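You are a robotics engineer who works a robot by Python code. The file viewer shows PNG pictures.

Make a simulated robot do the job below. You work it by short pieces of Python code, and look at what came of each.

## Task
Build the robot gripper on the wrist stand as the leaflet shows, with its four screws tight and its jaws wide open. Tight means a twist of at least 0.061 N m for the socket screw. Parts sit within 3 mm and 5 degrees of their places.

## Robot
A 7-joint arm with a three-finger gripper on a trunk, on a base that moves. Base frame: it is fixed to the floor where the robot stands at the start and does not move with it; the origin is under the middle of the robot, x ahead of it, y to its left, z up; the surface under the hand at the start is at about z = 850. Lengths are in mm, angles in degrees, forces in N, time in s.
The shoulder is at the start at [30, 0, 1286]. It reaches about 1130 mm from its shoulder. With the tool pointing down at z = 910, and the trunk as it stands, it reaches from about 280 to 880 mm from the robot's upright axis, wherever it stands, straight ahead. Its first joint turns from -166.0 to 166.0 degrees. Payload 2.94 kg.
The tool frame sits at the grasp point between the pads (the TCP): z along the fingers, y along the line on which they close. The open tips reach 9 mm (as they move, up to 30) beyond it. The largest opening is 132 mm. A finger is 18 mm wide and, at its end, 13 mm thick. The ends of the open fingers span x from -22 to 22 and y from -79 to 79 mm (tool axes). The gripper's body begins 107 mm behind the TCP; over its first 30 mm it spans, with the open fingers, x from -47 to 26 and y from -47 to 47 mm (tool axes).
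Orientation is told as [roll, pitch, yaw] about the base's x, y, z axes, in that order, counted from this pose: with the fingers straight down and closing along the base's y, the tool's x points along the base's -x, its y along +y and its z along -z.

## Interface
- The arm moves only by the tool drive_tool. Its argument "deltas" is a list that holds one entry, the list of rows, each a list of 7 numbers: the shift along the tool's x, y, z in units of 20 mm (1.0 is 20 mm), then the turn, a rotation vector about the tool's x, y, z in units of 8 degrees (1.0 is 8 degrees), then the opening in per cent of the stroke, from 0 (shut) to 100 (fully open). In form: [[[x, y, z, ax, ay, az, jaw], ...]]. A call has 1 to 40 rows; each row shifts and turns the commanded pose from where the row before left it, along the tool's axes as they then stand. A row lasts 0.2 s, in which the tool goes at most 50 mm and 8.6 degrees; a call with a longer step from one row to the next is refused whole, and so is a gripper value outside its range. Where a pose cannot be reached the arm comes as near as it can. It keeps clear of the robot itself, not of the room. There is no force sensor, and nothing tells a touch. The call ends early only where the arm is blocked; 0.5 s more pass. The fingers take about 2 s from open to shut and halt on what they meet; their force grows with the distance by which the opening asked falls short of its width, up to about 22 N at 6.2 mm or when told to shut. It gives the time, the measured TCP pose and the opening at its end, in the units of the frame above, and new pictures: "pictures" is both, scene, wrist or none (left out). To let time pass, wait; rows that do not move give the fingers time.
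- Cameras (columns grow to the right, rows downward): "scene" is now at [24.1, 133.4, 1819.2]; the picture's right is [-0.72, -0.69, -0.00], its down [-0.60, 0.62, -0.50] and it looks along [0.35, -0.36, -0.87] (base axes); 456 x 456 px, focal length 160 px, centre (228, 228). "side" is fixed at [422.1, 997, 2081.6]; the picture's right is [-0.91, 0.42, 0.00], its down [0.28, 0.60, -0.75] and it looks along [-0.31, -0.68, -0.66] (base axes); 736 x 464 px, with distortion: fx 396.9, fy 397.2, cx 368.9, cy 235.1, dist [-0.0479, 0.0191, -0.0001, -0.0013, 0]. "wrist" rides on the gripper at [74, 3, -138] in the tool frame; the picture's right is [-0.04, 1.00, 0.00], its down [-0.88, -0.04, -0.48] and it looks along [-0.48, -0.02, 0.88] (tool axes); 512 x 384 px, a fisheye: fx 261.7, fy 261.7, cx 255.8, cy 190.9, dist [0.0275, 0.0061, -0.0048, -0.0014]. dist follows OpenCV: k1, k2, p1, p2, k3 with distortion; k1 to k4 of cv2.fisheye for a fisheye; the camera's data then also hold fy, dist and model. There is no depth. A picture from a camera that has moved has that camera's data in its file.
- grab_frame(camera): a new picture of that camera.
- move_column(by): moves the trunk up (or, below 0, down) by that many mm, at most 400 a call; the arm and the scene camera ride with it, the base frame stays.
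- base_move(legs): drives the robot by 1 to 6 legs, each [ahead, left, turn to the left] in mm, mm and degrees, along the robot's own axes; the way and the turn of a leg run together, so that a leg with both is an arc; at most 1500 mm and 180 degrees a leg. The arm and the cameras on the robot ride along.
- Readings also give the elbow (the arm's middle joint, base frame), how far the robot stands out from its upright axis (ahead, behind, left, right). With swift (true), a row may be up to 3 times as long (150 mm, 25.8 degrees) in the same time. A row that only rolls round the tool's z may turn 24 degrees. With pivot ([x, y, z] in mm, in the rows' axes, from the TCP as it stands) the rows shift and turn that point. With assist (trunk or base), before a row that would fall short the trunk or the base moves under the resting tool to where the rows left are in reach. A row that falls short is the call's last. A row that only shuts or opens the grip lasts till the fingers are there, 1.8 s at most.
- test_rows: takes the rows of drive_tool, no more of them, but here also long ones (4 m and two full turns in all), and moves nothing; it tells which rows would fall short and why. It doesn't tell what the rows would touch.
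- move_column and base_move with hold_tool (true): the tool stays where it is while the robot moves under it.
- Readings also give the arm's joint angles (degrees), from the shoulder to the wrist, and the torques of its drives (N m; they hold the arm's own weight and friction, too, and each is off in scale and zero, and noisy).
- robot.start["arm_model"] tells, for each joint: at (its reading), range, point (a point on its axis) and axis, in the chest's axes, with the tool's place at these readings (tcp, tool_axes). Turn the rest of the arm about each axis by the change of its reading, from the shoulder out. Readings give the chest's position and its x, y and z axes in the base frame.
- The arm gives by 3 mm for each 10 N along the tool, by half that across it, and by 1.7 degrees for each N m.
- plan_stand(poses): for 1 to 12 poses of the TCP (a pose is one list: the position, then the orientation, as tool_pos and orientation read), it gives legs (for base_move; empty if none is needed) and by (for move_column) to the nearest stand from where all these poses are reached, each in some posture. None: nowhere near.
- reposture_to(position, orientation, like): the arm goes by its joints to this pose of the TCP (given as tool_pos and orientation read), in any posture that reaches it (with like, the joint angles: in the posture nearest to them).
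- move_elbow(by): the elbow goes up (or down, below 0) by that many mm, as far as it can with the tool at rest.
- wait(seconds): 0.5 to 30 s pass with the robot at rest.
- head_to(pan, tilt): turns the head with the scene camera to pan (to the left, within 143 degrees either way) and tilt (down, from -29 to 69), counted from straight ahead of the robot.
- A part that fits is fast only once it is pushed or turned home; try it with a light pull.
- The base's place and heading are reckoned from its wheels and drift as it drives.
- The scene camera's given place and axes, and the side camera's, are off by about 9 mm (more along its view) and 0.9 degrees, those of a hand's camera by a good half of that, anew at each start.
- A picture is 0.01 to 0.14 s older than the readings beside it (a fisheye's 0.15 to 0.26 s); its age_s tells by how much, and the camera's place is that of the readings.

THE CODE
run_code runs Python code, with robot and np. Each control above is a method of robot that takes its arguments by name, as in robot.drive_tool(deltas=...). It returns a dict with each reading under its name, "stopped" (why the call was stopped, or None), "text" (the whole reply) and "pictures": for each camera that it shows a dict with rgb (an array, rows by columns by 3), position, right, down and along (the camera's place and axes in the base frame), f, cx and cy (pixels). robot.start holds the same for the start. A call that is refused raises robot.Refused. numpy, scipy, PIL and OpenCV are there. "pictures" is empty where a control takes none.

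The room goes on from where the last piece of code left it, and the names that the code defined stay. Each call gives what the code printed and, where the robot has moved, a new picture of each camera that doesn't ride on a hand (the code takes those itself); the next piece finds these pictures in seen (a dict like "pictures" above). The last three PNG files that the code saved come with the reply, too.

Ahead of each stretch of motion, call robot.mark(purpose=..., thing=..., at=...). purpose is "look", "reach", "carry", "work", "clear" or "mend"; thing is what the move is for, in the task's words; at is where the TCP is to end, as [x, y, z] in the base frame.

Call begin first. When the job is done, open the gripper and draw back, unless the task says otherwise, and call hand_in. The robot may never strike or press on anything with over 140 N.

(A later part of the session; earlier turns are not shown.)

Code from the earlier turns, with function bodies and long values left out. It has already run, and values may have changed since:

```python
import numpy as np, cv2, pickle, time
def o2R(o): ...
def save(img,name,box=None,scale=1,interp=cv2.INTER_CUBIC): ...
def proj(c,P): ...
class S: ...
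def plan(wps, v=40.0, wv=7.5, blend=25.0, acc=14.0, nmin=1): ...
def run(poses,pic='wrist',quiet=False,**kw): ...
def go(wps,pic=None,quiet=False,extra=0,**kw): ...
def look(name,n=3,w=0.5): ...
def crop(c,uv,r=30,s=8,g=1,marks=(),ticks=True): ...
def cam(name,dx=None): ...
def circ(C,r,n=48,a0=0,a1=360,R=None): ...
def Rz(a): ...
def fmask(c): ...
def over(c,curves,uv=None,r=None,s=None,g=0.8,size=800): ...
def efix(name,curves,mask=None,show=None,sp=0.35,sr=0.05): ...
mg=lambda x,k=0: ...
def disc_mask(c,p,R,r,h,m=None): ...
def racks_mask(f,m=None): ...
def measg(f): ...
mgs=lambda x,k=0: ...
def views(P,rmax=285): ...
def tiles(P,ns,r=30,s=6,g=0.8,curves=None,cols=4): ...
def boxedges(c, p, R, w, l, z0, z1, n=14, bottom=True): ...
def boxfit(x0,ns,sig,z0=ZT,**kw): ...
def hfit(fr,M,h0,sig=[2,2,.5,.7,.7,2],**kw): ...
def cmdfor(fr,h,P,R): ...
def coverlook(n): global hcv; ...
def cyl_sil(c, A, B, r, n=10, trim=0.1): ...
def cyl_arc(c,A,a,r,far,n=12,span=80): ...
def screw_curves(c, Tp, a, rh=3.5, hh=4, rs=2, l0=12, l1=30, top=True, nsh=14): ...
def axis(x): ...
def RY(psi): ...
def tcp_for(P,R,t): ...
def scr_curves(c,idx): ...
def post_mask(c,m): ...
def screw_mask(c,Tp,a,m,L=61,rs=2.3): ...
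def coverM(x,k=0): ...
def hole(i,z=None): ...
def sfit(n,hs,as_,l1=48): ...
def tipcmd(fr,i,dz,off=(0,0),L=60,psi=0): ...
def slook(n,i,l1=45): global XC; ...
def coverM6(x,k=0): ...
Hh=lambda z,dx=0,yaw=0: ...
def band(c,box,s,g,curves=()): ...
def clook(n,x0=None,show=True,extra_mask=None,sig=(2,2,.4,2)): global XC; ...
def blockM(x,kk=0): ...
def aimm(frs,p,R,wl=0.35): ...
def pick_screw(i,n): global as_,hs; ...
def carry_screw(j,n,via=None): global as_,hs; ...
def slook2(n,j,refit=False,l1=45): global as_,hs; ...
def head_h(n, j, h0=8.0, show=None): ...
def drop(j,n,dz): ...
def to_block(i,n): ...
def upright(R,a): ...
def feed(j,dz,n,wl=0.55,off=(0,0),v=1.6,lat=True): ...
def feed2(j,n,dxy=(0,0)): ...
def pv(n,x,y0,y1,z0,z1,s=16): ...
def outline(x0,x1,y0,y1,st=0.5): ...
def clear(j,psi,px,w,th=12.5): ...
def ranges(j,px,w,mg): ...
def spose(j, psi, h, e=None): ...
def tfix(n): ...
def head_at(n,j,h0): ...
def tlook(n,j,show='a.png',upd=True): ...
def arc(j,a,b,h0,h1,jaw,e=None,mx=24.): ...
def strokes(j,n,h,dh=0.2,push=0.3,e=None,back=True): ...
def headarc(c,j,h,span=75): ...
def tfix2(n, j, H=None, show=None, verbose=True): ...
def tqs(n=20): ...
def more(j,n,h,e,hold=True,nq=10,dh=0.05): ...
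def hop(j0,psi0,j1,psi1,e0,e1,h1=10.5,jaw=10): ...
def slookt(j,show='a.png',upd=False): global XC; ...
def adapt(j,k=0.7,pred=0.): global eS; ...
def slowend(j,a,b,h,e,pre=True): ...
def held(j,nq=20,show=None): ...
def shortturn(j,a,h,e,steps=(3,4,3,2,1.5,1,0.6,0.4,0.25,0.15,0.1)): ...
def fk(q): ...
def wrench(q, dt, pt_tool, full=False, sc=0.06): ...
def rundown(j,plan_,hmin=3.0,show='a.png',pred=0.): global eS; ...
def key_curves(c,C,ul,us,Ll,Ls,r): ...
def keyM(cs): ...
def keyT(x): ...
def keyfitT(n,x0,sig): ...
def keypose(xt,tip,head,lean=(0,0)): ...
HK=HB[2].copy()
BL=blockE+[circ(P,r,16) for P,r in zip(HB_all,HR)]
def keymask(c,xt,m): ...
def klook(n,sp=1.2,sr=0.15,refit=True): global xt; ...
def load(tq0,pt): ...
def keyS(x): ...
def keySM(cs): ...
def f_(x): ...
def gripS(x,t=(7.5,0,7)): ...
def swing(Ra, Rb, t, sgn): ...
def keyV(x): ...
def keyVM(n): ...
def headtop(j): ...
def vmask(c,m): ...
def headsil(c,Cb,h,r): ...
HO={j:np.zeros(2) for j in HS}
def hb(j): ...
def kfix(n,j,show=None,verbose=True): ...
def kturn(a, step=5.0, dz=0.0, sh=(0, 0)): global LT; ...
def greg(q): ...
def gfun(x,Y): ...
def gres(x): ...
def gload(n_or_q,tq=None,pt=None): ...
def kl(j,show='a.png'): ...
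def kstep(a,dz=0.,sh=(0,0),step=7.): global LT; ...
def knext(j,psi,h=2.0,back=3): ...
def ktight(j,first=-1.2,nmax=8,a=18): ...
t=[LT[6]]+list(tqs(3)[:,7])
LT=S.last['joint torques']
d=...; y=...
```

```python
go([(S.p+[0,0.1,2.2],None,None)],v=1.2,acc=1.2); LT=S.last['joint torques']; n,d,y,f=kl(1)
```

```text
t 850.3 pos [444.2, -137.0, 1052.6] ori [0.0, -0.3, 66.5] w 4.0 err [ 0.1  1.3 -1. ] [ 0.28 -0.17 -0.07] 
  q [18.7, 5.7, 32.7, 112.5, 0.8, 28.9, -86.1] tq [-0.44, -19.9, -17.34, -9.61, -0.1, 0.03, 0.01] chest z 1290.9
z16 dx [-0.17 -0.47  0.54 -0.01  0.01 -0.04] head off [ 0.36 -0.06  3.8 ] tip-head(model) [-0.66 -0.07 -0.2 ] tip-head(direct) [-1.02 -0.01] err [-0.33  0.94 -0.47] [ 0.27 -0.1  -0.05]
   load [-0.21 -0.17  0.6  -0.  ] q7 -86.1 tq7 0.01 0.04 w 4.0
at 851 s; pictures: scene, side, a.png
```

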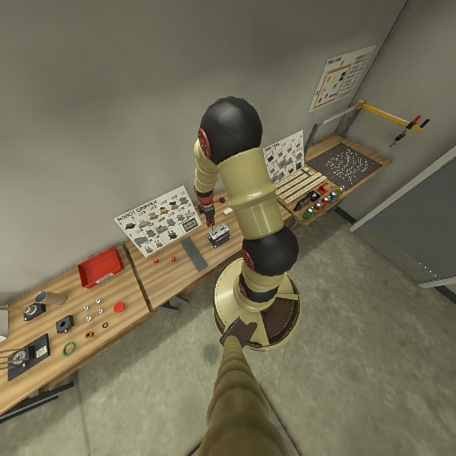

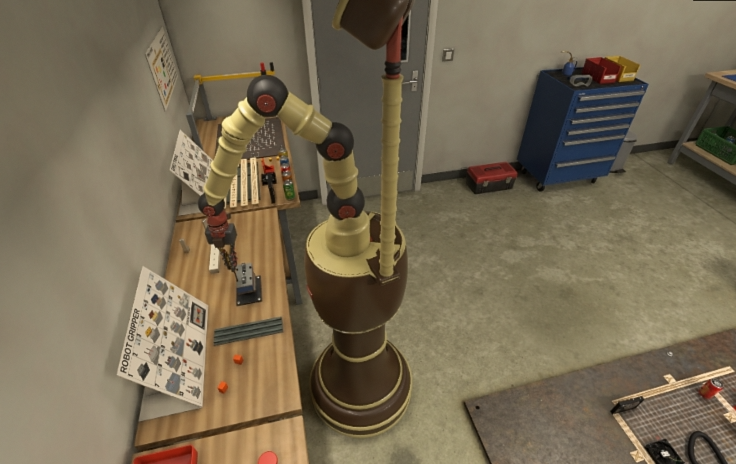

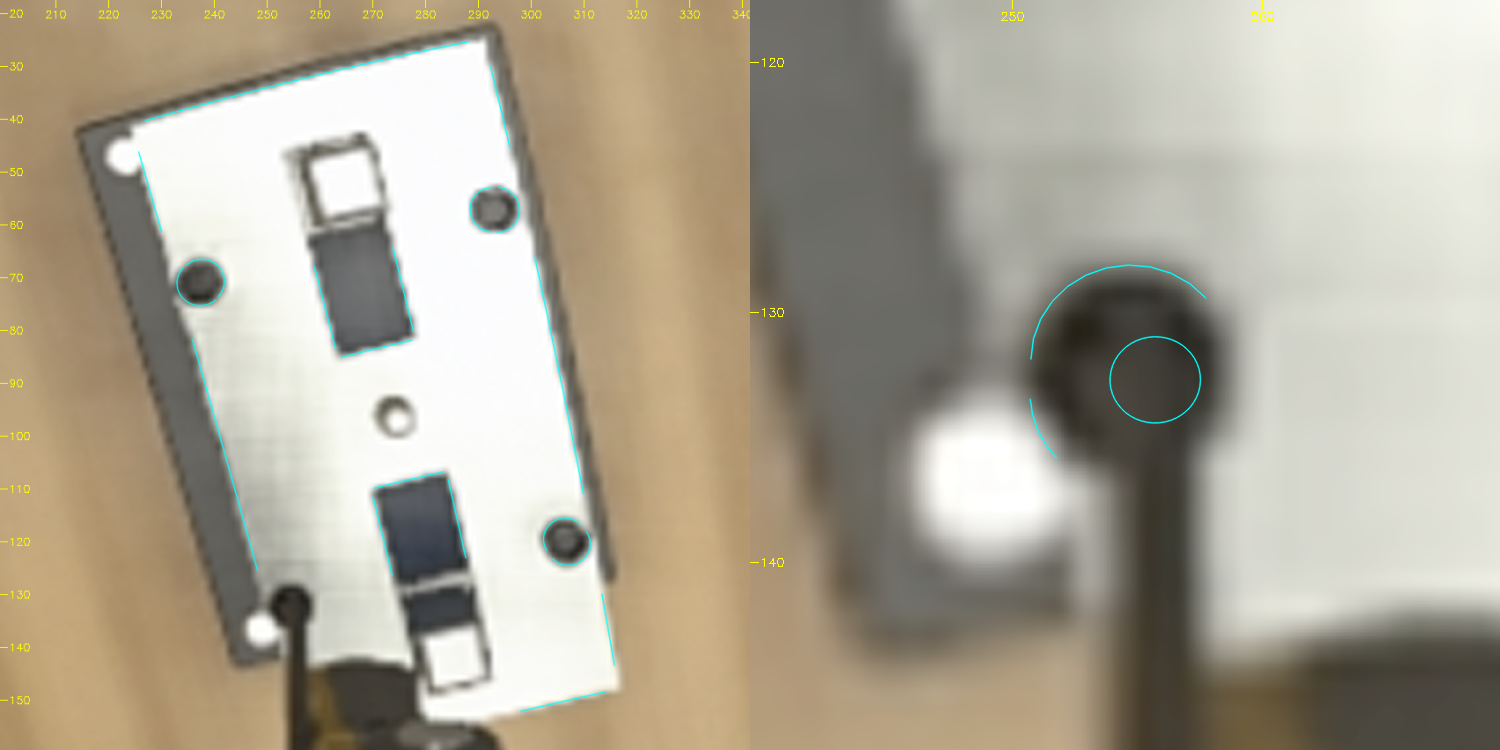

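```python
go([(S.p+[0.45,0,-0.1],None,None),(S.p+[0.45,0,-2.2],None,None)],v=0.7,acc=0.7,blend=0.1); LT=S.last['joint torques']; n,d,y,f=kl(1)
if np.linalg.norm(d[:2]-y[:2])<0.5 and d[2]>-2:
    f=kstep(40,dz=-1.7,step=5); n,d,y,f=kl(1)
```

```text
t 851.8 pos [443.5, -137.0, 1052.8] ori [0.0, -0.2, 66.6] w 4.0 err [-1.1  1.3  1.4] [ 0.18 -0.13  0.03] 
  q [18.6, 5.9, 32.7, 112.3, 0.4, 28.9, -85.6] tq [-0.11, -19.36, -16.16, -8.55, -0.22, 0.03, -0.02] chest z 1291.0
z17 dx [ 0.59 -0.26 -0.1  -0.   -0.01 -0.05] head off [ 0.3  -0.17  3.7 ] tip-head(model) [ 0.22 -0.08 -0.75] tip-head(direct) [-0.08  0.09] err [0.16 1.29 1.16] [ 0.08 -0.06  0.04]
   load [-0.    0.75  3.78 -0.02] q7 -85.6 tq7 -0.02 0.03 w 4.0
t 854.2 q7 -45.8 tq7 0.07 w 4.0 load [0.67 0.37 1.45 0.02] err [-0.8   1.07  0.42] [-0.13 -0.23  0.23]
z18 dx [ 0.29 -0.04  0.82  0.01 -0.02 -0.06] head off [ 0.42 -0.04  3.84] tip-head(model) [-0.37 -0.41 -2.77] tip-head(direct) [-0.79 -0.38] err [-0.73  1.21  0.86] [-0.06 -0.23  0.11]
   load [ 0.74 -0.1   1.63  0.01] q7 -45.8 tq7 0.07 0.02 w 4.0
at 855 s; pictures: scene, side, a.png
```

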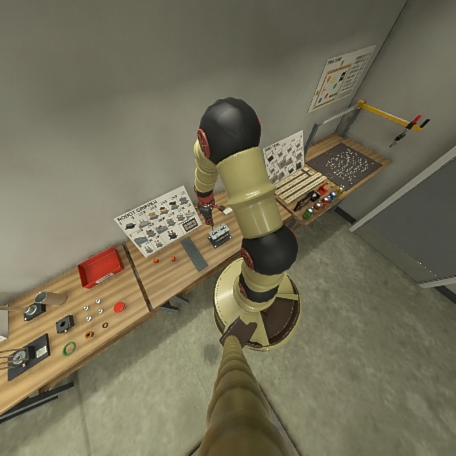

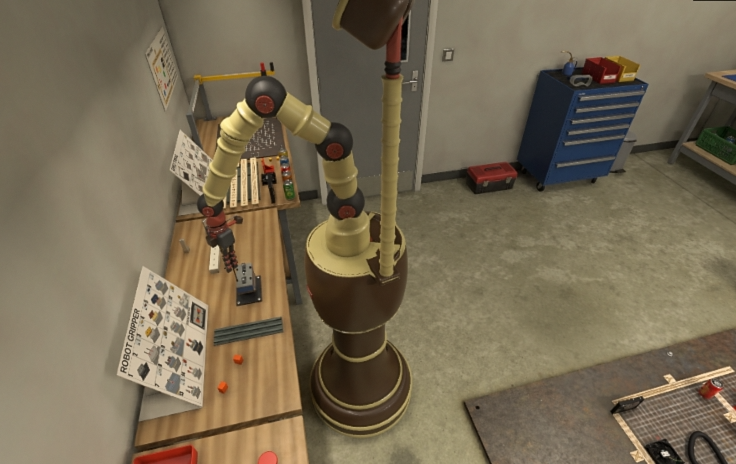

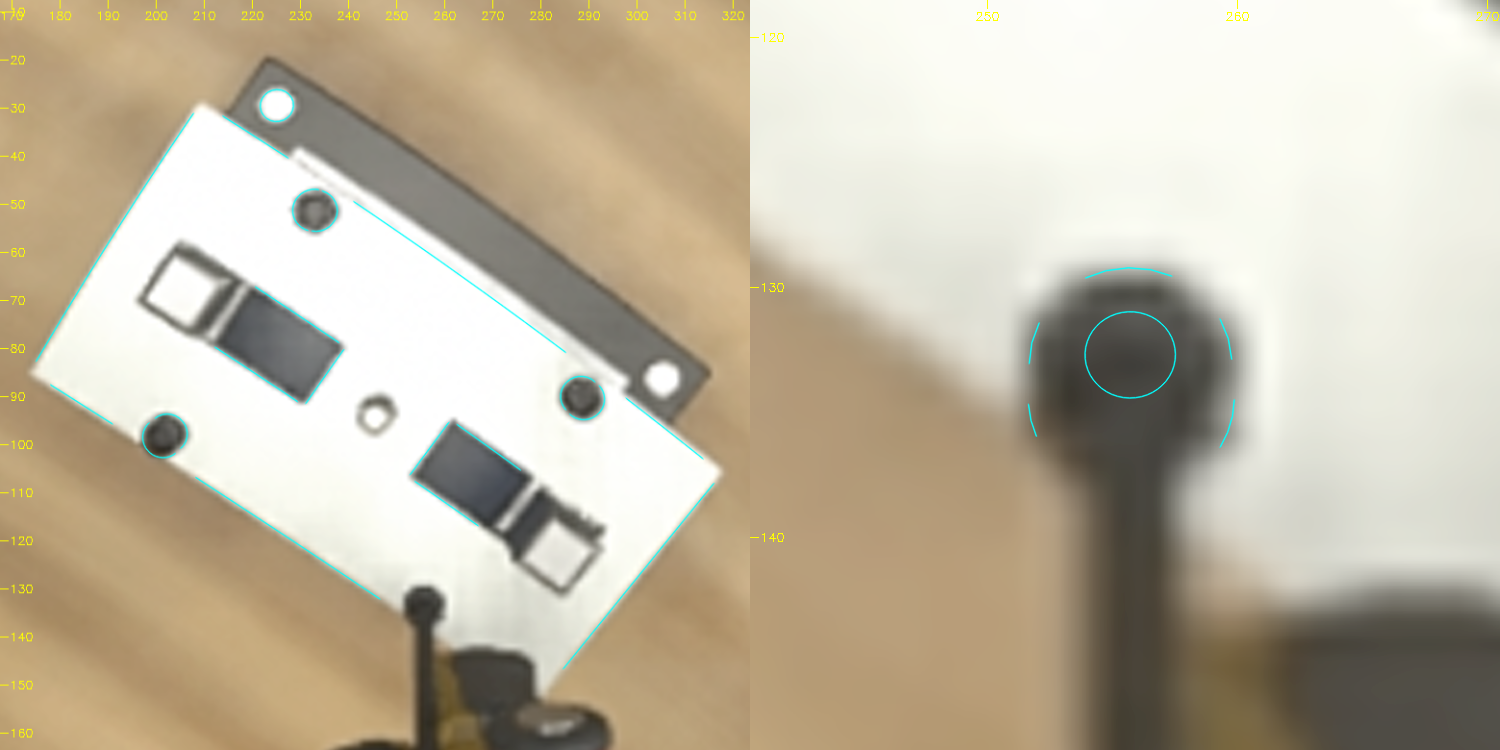

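```python
S_sh=(0.5,0.2); f=kstep(6,dz=-1.0,sh=S_sh); ktight(1,first=-0.2,a=15)
```

```text
t 855.4 q7 -39.7 tq7 0.09 w 4.0 load [0.05 1.16 6.16 0.08] err [-0.1   1.47  1.42] [-0.13  0.01  0.33]
t 856.3 q7 -24.3 tq7 0.17 w 4.0 load [-0.51 -1.03  5.75  0.13] err [0.07 2.63 1.22] [-0.04  0.35  0.13]
    samples [0.17, np.float64(0.04), np.float64(0.1), np.float64(0.04), np.float64(0.03)] 0.076
t 859.4 q7 -10.5 tq7 0.20 w 4.0 load [ 0.02 -0.2   3.92  0.16] err [-2.07  1.23  1.76] [0.23 0.12 0.43]
    samples [0.2, np.float64(0.26), np.float64(0.01), np.float64(0.17), np.float64(0.11)] 0.15
z19 dx [ 0.66 -0.25 -0.14 -0.02  0.02 -0.08] head off [ 0.44 -0.24  3.81] tip-head(model) [-0.24  0.15 -3.03] tip-head(direct) [-0.68  0.38] err [-0.3   1.05  1.78] [0.24 0.22 0.16]
at 862 s; pictures: scene, side, a.png
```

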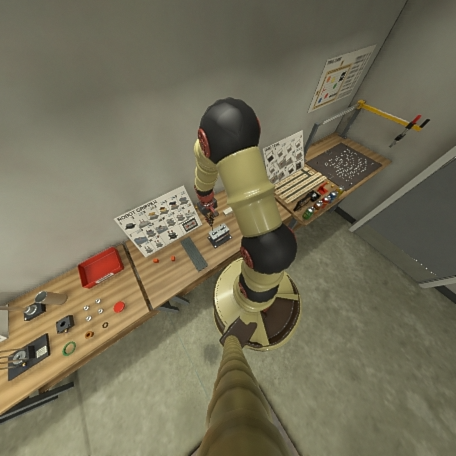

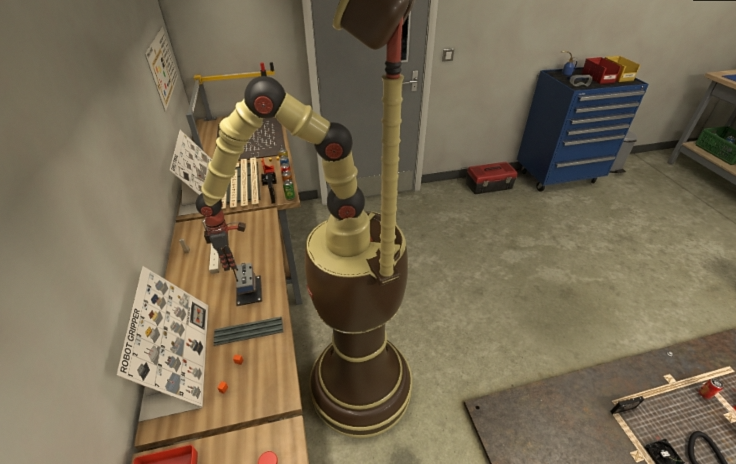

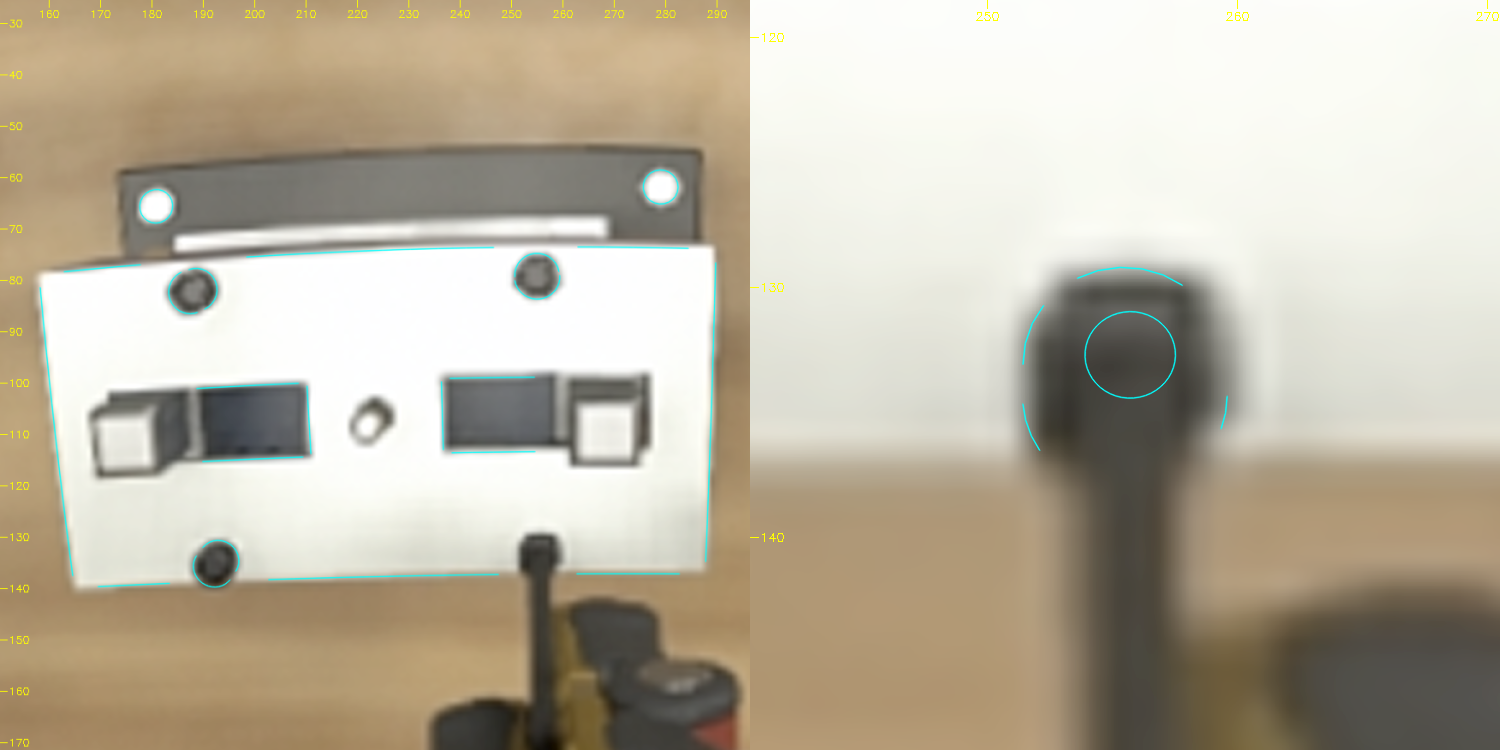

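```python
KT=np.array([6.55,0.0,100.9]); eK=np.array([0.0,1.0,0.0]); rK=np.array([0.1,0.0,0.0]); HO[4]=np.array([0.2,-0.05])
ps=knext(4,85,h=1.8); run(ps,pic=None); LT=S.last['joint torques']; n,d,y,f=kl(4)
```

```text
t 865.7 pos [381.8, -186.2, 1054.9] ori [-0.1, 0.1, 73.3] w 4.0 err [-0.6  0.8 -0.2] [-0.02 -0.07 -0.27] 
  q [28.0, 1.5, 34.6, 117.2, 0.0, 26.5, -101.3] tq [-0.1, -18.91, -16.72, -7.56, -0.26, -0.09, 0.11] chest z 1295.3
z20 dx [ 0.21 -0.47 -0.03 -0.03 -0.02 -0.02] head off [0.12 0.04 3.73] tip-head(model) [0.3  0.08 1.79] tip-head(direct) [0.18 0.04] err [ 0.34  1.11 -0.01] [-0.02  0.   -0.33]
   load [ 0.06  0.47 -0.39  0.02] q7 -101.2 tq7 0.11 -0.02 w 4.0
at 866 s; pictures: scene, side, a.png
```

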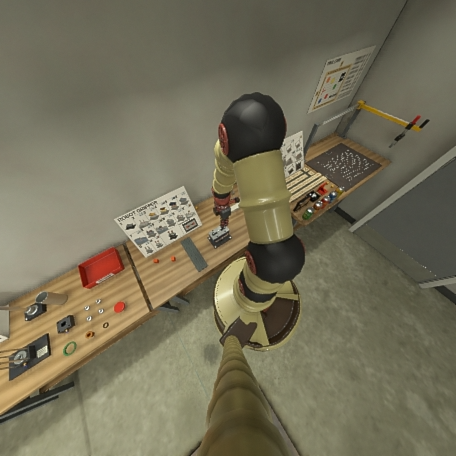

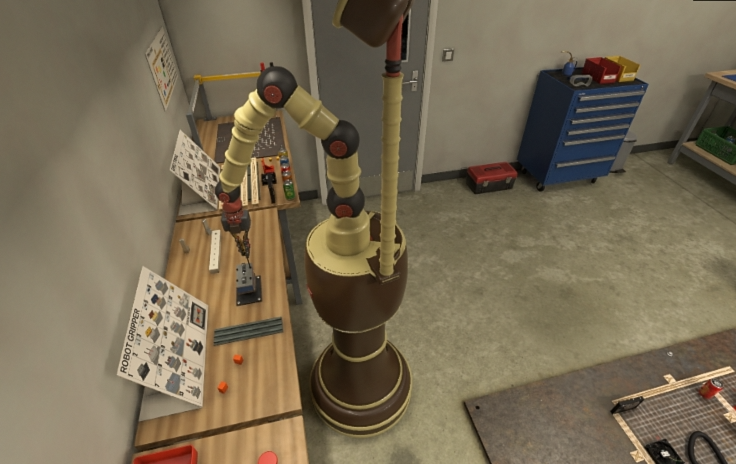

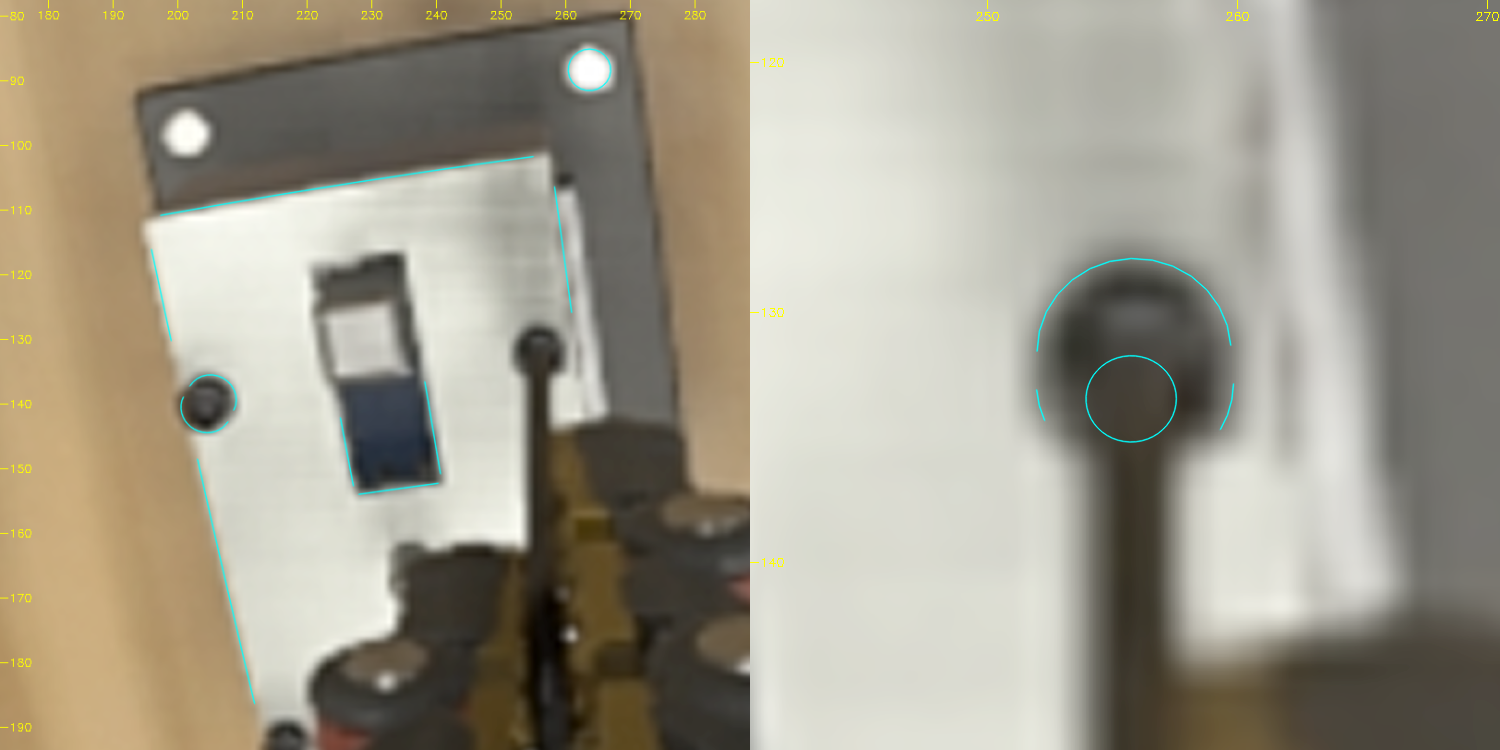

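```python
robot.mark(purpose='work',thing='socket screw',at=list(S.p-[0,0,5]))
go([(S.p+[-0.3,-0.05,-1.0],None,None),(S.p+[-0.3,-0.05,-4.1],None,None)],v=1.0,acc=1.0,blend=0.3); LT=S.last['joint torques']
n,d,y,f=kl(4)
if np.linalg.norm(d[:2]-y[:2])<0.55 and d[2]>-2:
    f=kstep(40,dz=-1.7,step=5); n,d,y,f=kl(4)
```

```text
t 867.2 pos [382.2, -186.7, 1052.7] ori [-0.2, 0.1, 73.3] w 4.0 err [0.1 0.3 1.7] [-0.05 -0.16 -0.27] 
  q [28.1, 1.8, 34.8, 117.0, 0.1, 26.1, -101.4] tq [0.26, -15.45, -14.64, -7.55, -0.35, -0.09, 0.03] chest z 1296.0
z21 dx [-0.07  0.52 -0.11 -0.    0.   -0.05] head off [ 0.01 -0.13  3.73] tip-head(model) [ 0.13 -0.2  -0.47] tip-head(direct) [ 0.12 -0.08] err [0.48 0.9  1.83] [-0.04  0.01 -0.34]
   load [-0.2   0.86  6.9  -0.02] q7 -101.3 tq7 0.03 -0.07 w 4.0
t 869.8 q7 -61.1 tq7 0.07 w 4.0 load [-0.03  0.12  5.46  0.03] err [2.22 1.59 3.22] [-0.09  0.11 -0.07]
z22 dx [-0.25 -0.63  0.23 -0.02  0.04  0.01] head off [0.14 0.15 3.83] tip-head(model) [ 0.6   0.36 -1.27] tip-head(direct) [0.46 0.21] err [1.07 1.49 2.72] [-0.05  0.09 -0.06]
   load [0.45 0.68 5.61 0.04] q7 -61.2 tq7 0.07 0.08 w 4.0
at 870 s; pictures: scene, side, a.png
```

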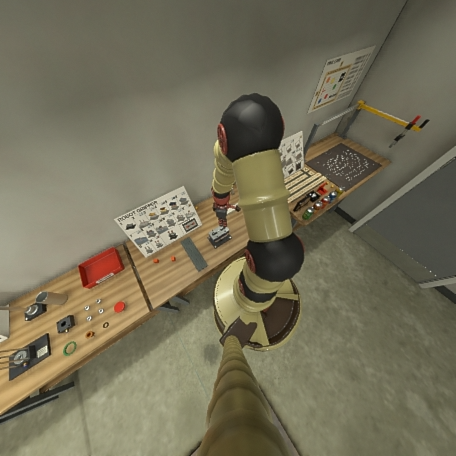

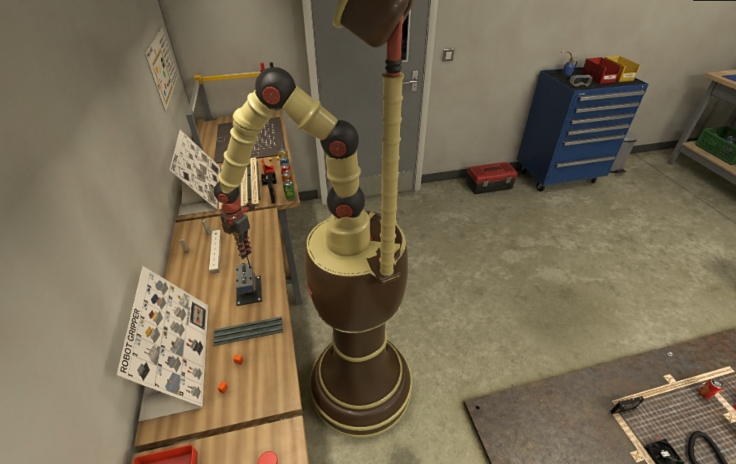

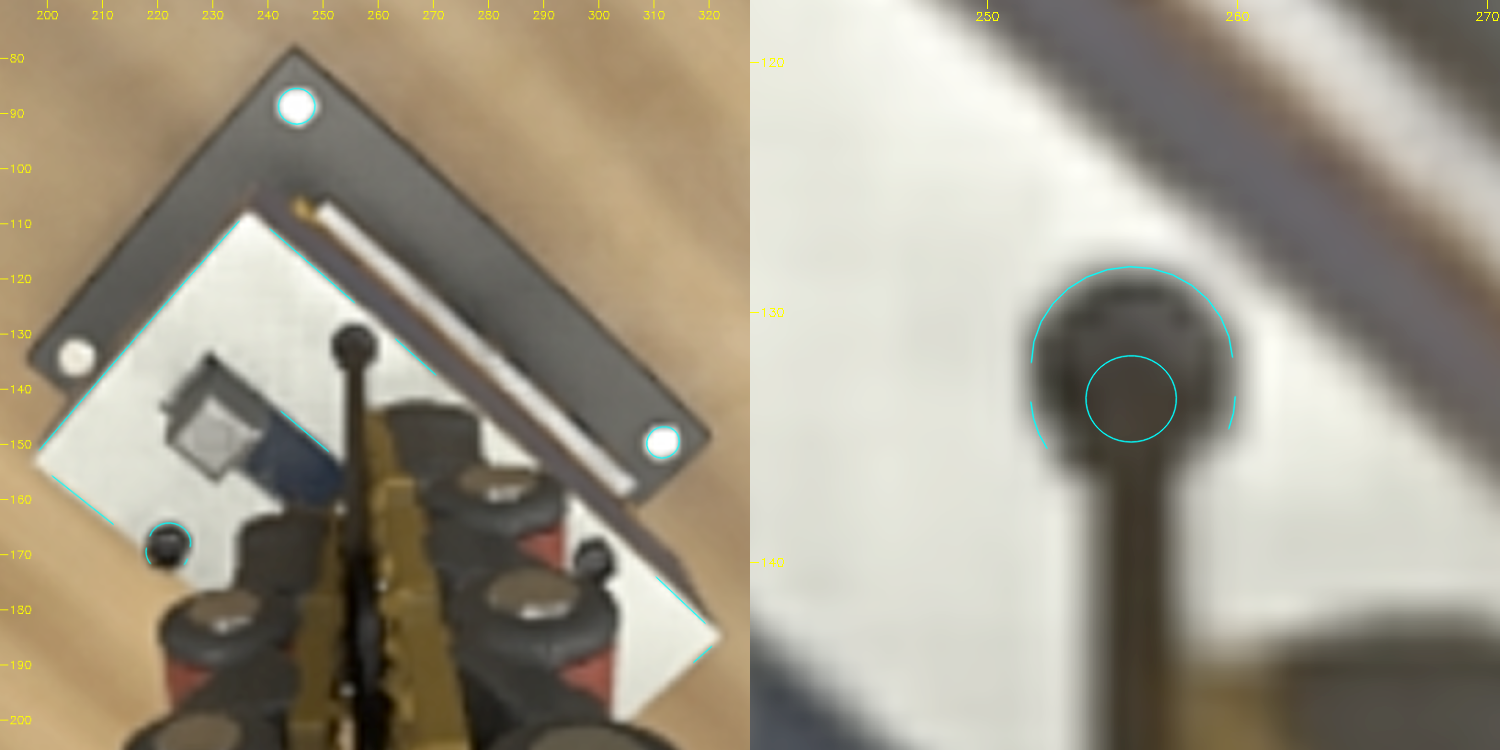

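```python
f=kstep(15,dz=0,sh=(-0.3,-0.2),step=4); n,d,y,f=kl(4)
```

```text
t 871.4 q7 -46.5 tq7 0.00 w 4.0 load [ 0.28 -0.28  7.69 -0.01] err [2.27 1.13 3.51] [-0.18 -0.1   0.03]
z23 dx [-0.35  0.06 -0.1  -0.02  0.01 -0.02] head off [0.18 0.07 3.81] tip-head(model) [ 0.52  0.42 -0.94] tip-head(direct) [0.34 0.36] err [0.86 1.97 3.07] [-0.17 -0.15  0.  ]
   load [ 0.26 -0.58  6.45 -0.03] q7 -46.5 tq7 0.0 -0.06 w 4.0
at 872 s; pictures: scene, side, a.png
```

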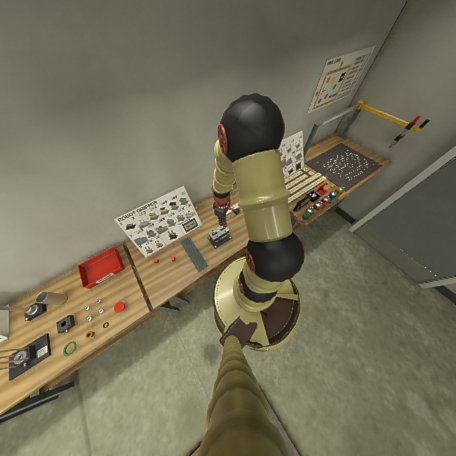

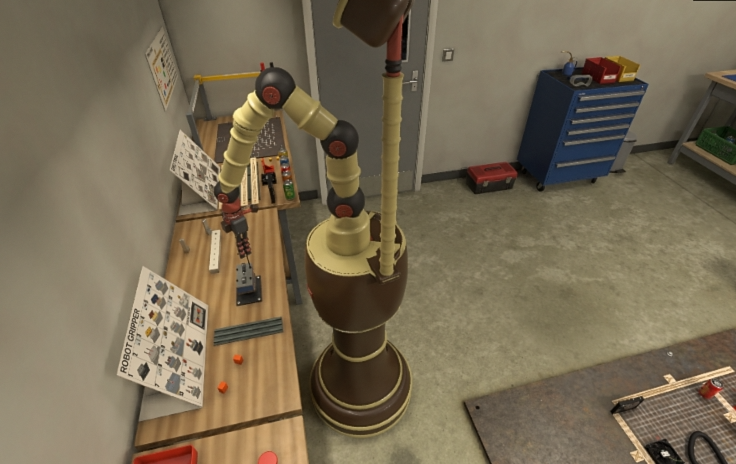

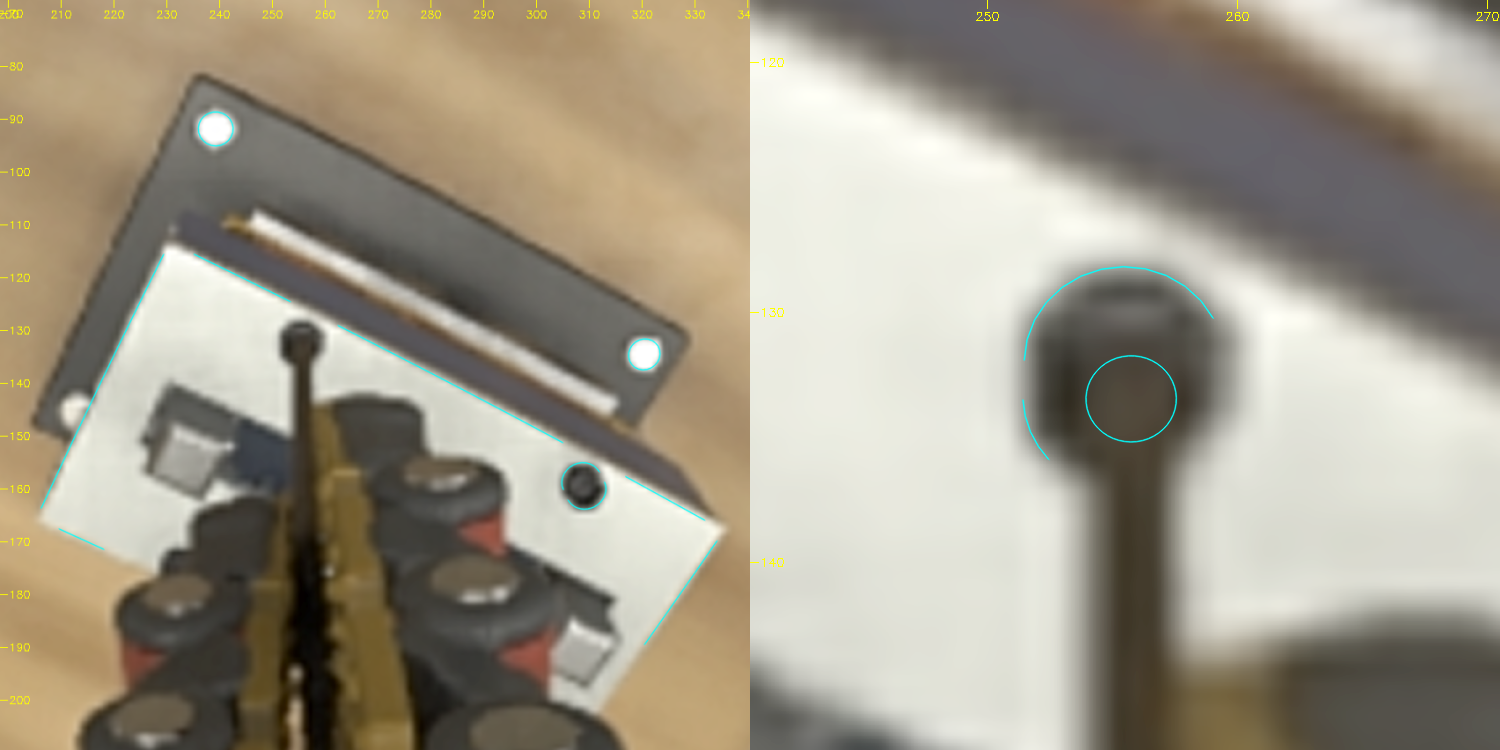

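```python
f=kstep(28,dz=0.4,sh=(0.1,0.3),step=3.5); n,d,y,f=kl(4)
```

```text
t 873.7 q7 -19.6 tq7 0.06 w 4.0 load [ 0.04 -1.06 -2.89  0.04] err [ 0.02 -0.21 -0.09] [-0.03 -0.18  0.13]
z24 dx [ 0.55  0.08  0.55  0.01 -0.01 -0.04] head off [0.32 0.02 3.83] tip-head(model) [ 0.47  0.1  -3.11] tip-head(direct) [0.16 0.07] err [0.7  0.89 0.51] [ 0.1  -0.16  0.16]
   load [ 0.31 -0.72 -1.99  0.02] q7 -19.6 tq7 0.06 0.0 w 4.0
at 874 s; pictures: scene, side, a.png
```

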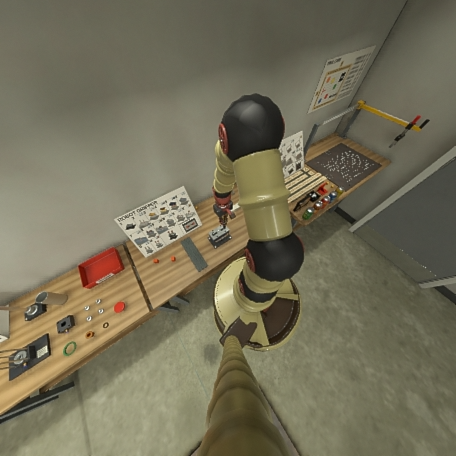

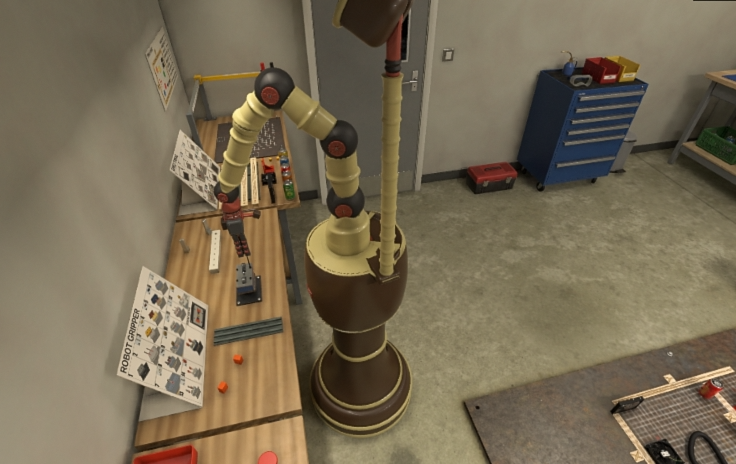

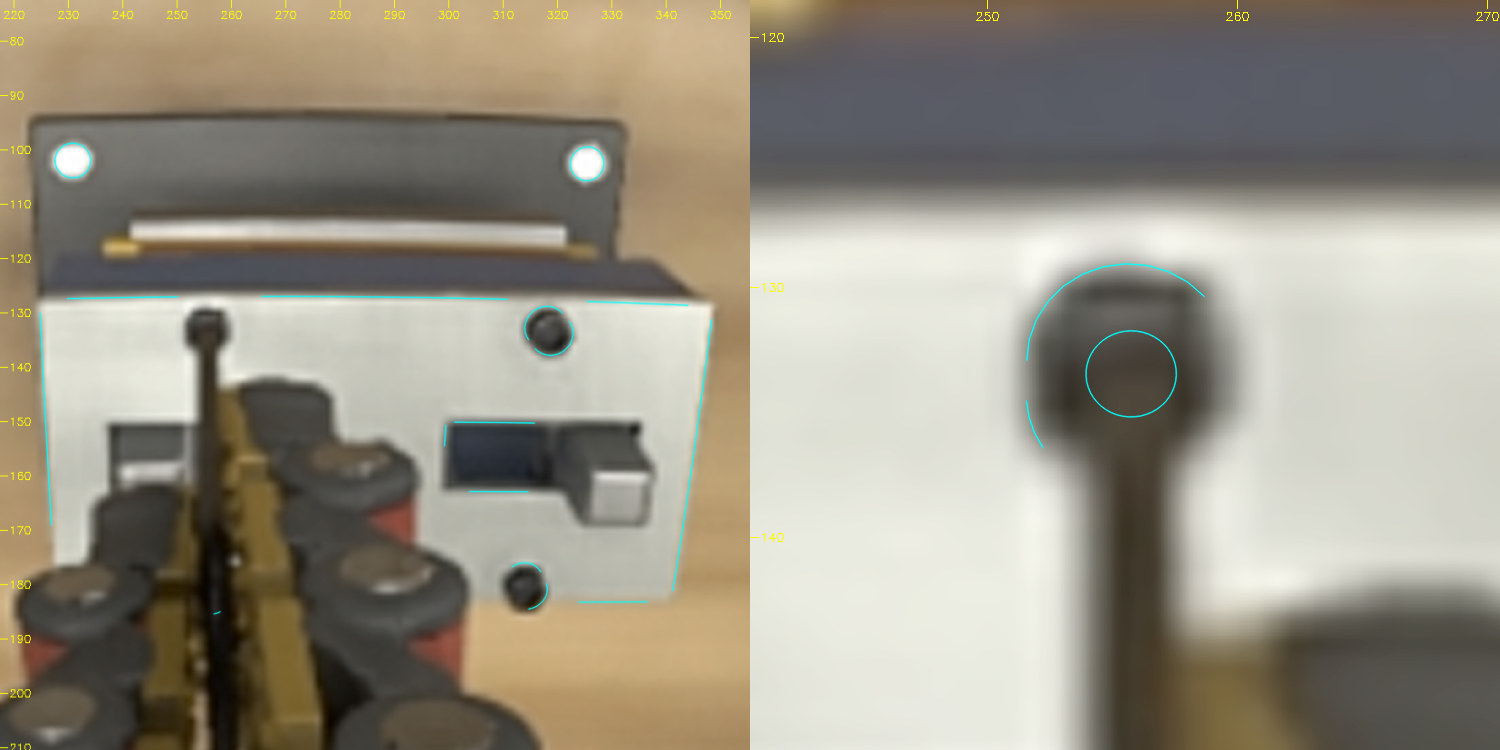

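```python
ktight(4,first=-1.6,a=16)
```

```text
t 875.3 q7 -3.4 tq7 0.13 w 4.0 load [-0.2  -0.69  1.29  0.1 ] err [0.66 1.13 1.91] [0.01 0.04 0.03]
    samples [0.13, np.float64(-0.07), np.float64(0.04)] 0.033
t 877.3 q7 12.9 tq7 0.15 w 4.0 load [ 0.31 -1.89  4.93  0.17] err [-0.23  1.65  0.94] [-0.25 -0.09  0.23]
    samples [0.15, np.float64(0.13), np.float64(0.05), np.float64(0.02), np.float64(-0.01)] 0.068
t 880.3 q7 28.4 tq7 0.14 w 4.0 load [-0.2  -1.34  5.15  0.17] err [1.05 1.23 1.68] [-0.09  0.11  0.23]
    samples [0.14, np.float64(0.17), np.float64(0.11), np.float64(0.08), np.float64(0.08)] 0.116
z25 dx [0.48 0.14 0.23 0.04 0.   0.03] head off [0.27 0.04 3.89] tip-head(model) [ 0.22  0.14 -3.47] tip-head(direct) [-0.05  0.1 ] err [0.77 1.21 1.82] [-0.07  0.03  0.01]
at 883 s; pictures: scene, side, a.png
```

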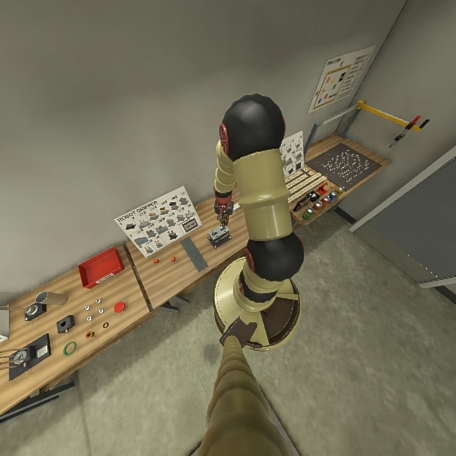

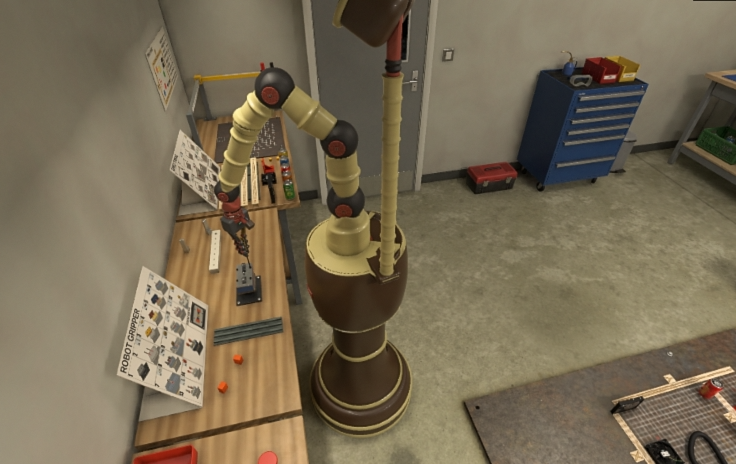

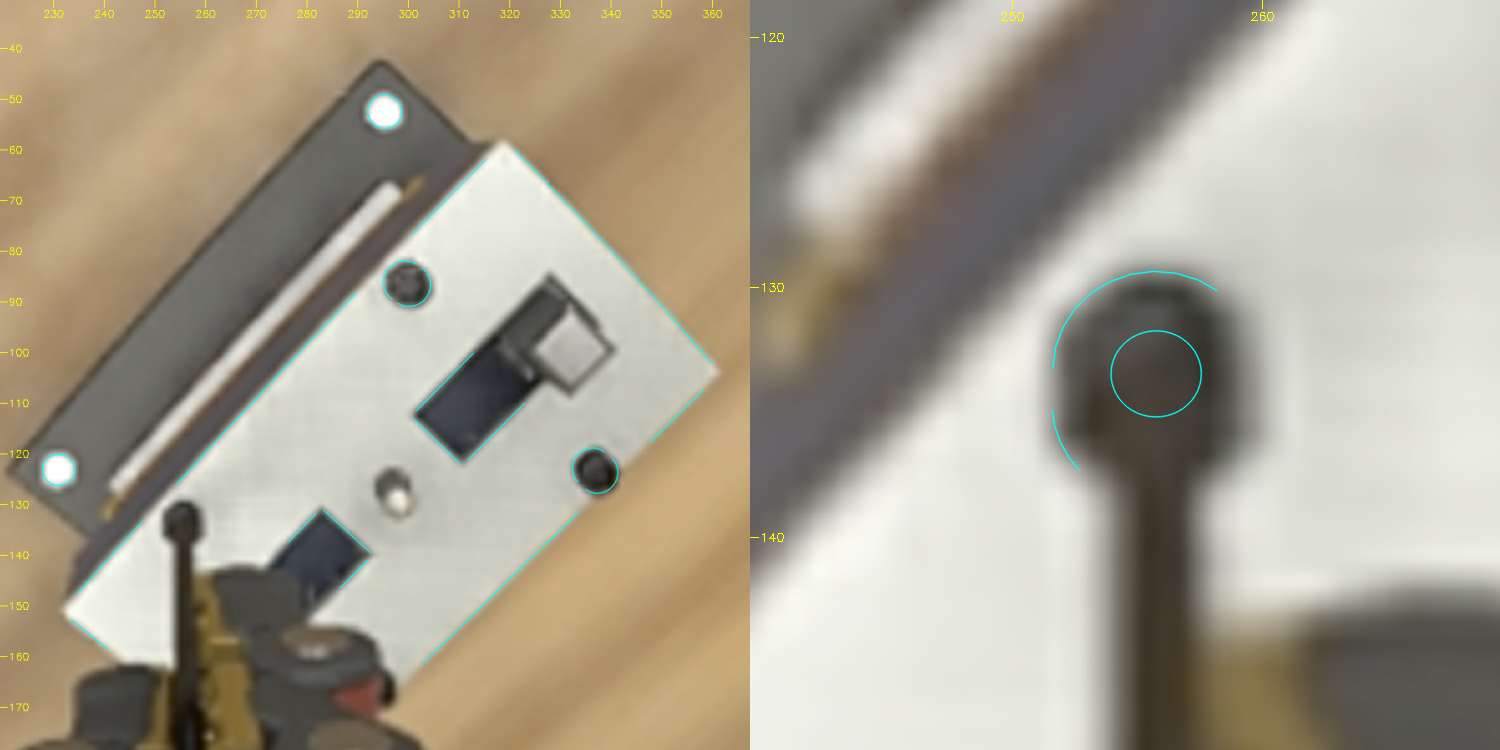

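```python
tip=S.p+S.R@KT; Rb=S.R@Rz(-3)
Rk=o2R([0,0,90]); pk=tcp_for(HK+[0,0,7],Rk,KT)-[0,0.6,-0.3]
robot.mark(purpose='carry',thing='hex key',at=list(pk-[0,0,16]))
ps=[(tip+[0,0,0.8]-Rb@KT,Rb,0),(tip+[0,0,3]-Rb@KT,Rb,0),(tip+[0,0,8]-Rb@KT,Rb,0)]
sv=(S.p,S.R); S.p,S.R=ps[-1][:2]
ps+=plan([(S.p+[-3,-6,28],Rb@Rz(-10),None),((430,-340,1070),o2R([0,0,25]),None),(pk+[0,0,30],Rk,None),(pk,Rk,None)]); S.p,S.R=sv
print(len(ps)); run(ps,pic=None)
def hlook(n):
    look(n,4); c=cam(n); efix(n,BL,vmask(c,fmask(c)),sp=1.2,sr=.15); c=cam(n); tip=c['P']+c['R']@KT; print('tip-hole',tip-HK)
    save(np.hstack([over(c,BL,size=700),crop(c,proj(c,HK),14,25,0.7,[proj(c,q) for q in BL]+[proj(c,circ(tip,1.7))])]),'a.png'); return tip-HK
d=hlook('y15')
```

```text
25
t 889.1 pos [490.0, -482.7, 985.0] ori [-0.1, -0.2, 89.9] w 4.0 err [1.1 1.1 1.3] [ 0.2 -0.1 -0.1] 
  q [46.5, 37.6, 25.4, 75.2, 0.4, 41.6, -136.7] tq [0.61, -34.66, -22.73, -11.31, 0.03, 0.01, -0.02] chest z 1294.2
y15 efix dx [0.11 0.19 0.32 0.   0.   0.05] pose [ 490.22 -482.44  984.57] [-0.06 -0.23 89.92] err [1.32 1.34 0.84] [ 0.23 -0.06 -0.08]
tip-hole [1.42 1.14 8.11]
at 890 s; pictures: scene, side, a.png
```

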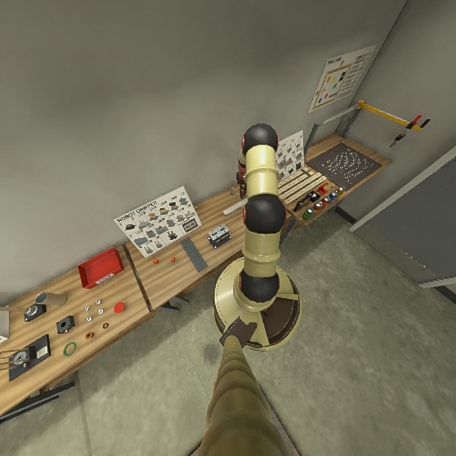

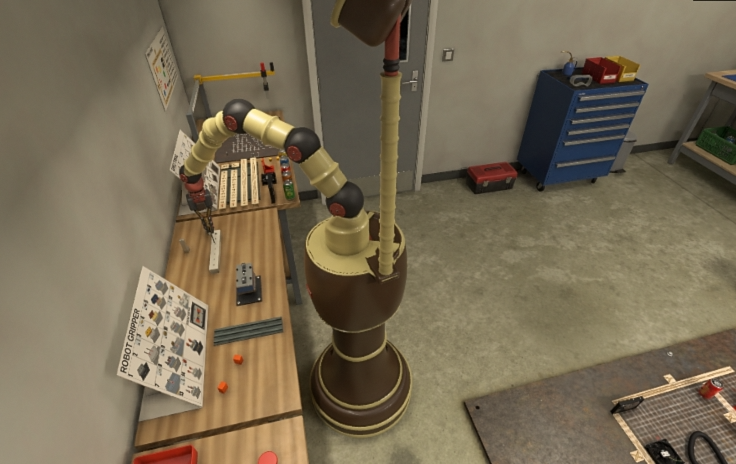

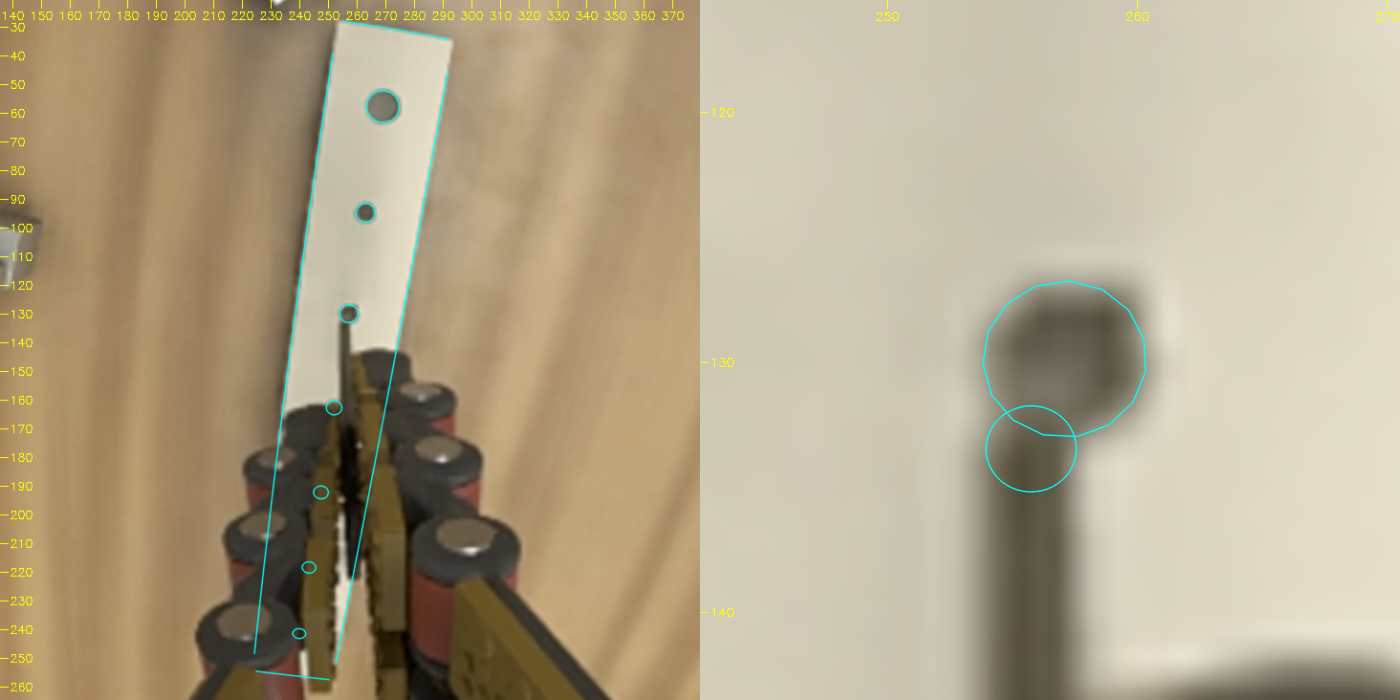

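```python
p=S.p+[-d[0]+0.1,-d[1]+0.1,0]
go([(p+[0,0,-5],None,None),(p+[0,0,-11],None,None)],v=2.2,acc=2,blend=1); print(gload(S.last['joint angles'],S.last['joint torques']))
d=hlook('y16')
```

```text
t 891.1 pos [487.6, -485.2, 973.2] ori [-0.1, -0.2, 89.9] w 4.0 err [ 0.  -0.4  0.5] [ 0.2 -0.1 -0.1] 
  q [46.8, 38.4, 25.8, 74.9, 0.4, 40.7, -137.0] tq [0.51, -36.0, -22.28, -11.76, 0.01, -0.19, -0.1] chest z 1294.1
[-0.58  0.08  0.14 -0.05]
y16 efix dx [-0.24 -0.3   0.31 -0.01  0.01  0.04] pose [ 487.45 -483.63  973.83] [-0.07 -0.18 89.91] err [-0.14  1.18  1.1 ] [ 0.18 -0.07 -0.09]
tip-hole [-1.34 -0.14 -2.62]
at 892 s; pictures: scene, side, a.png
```

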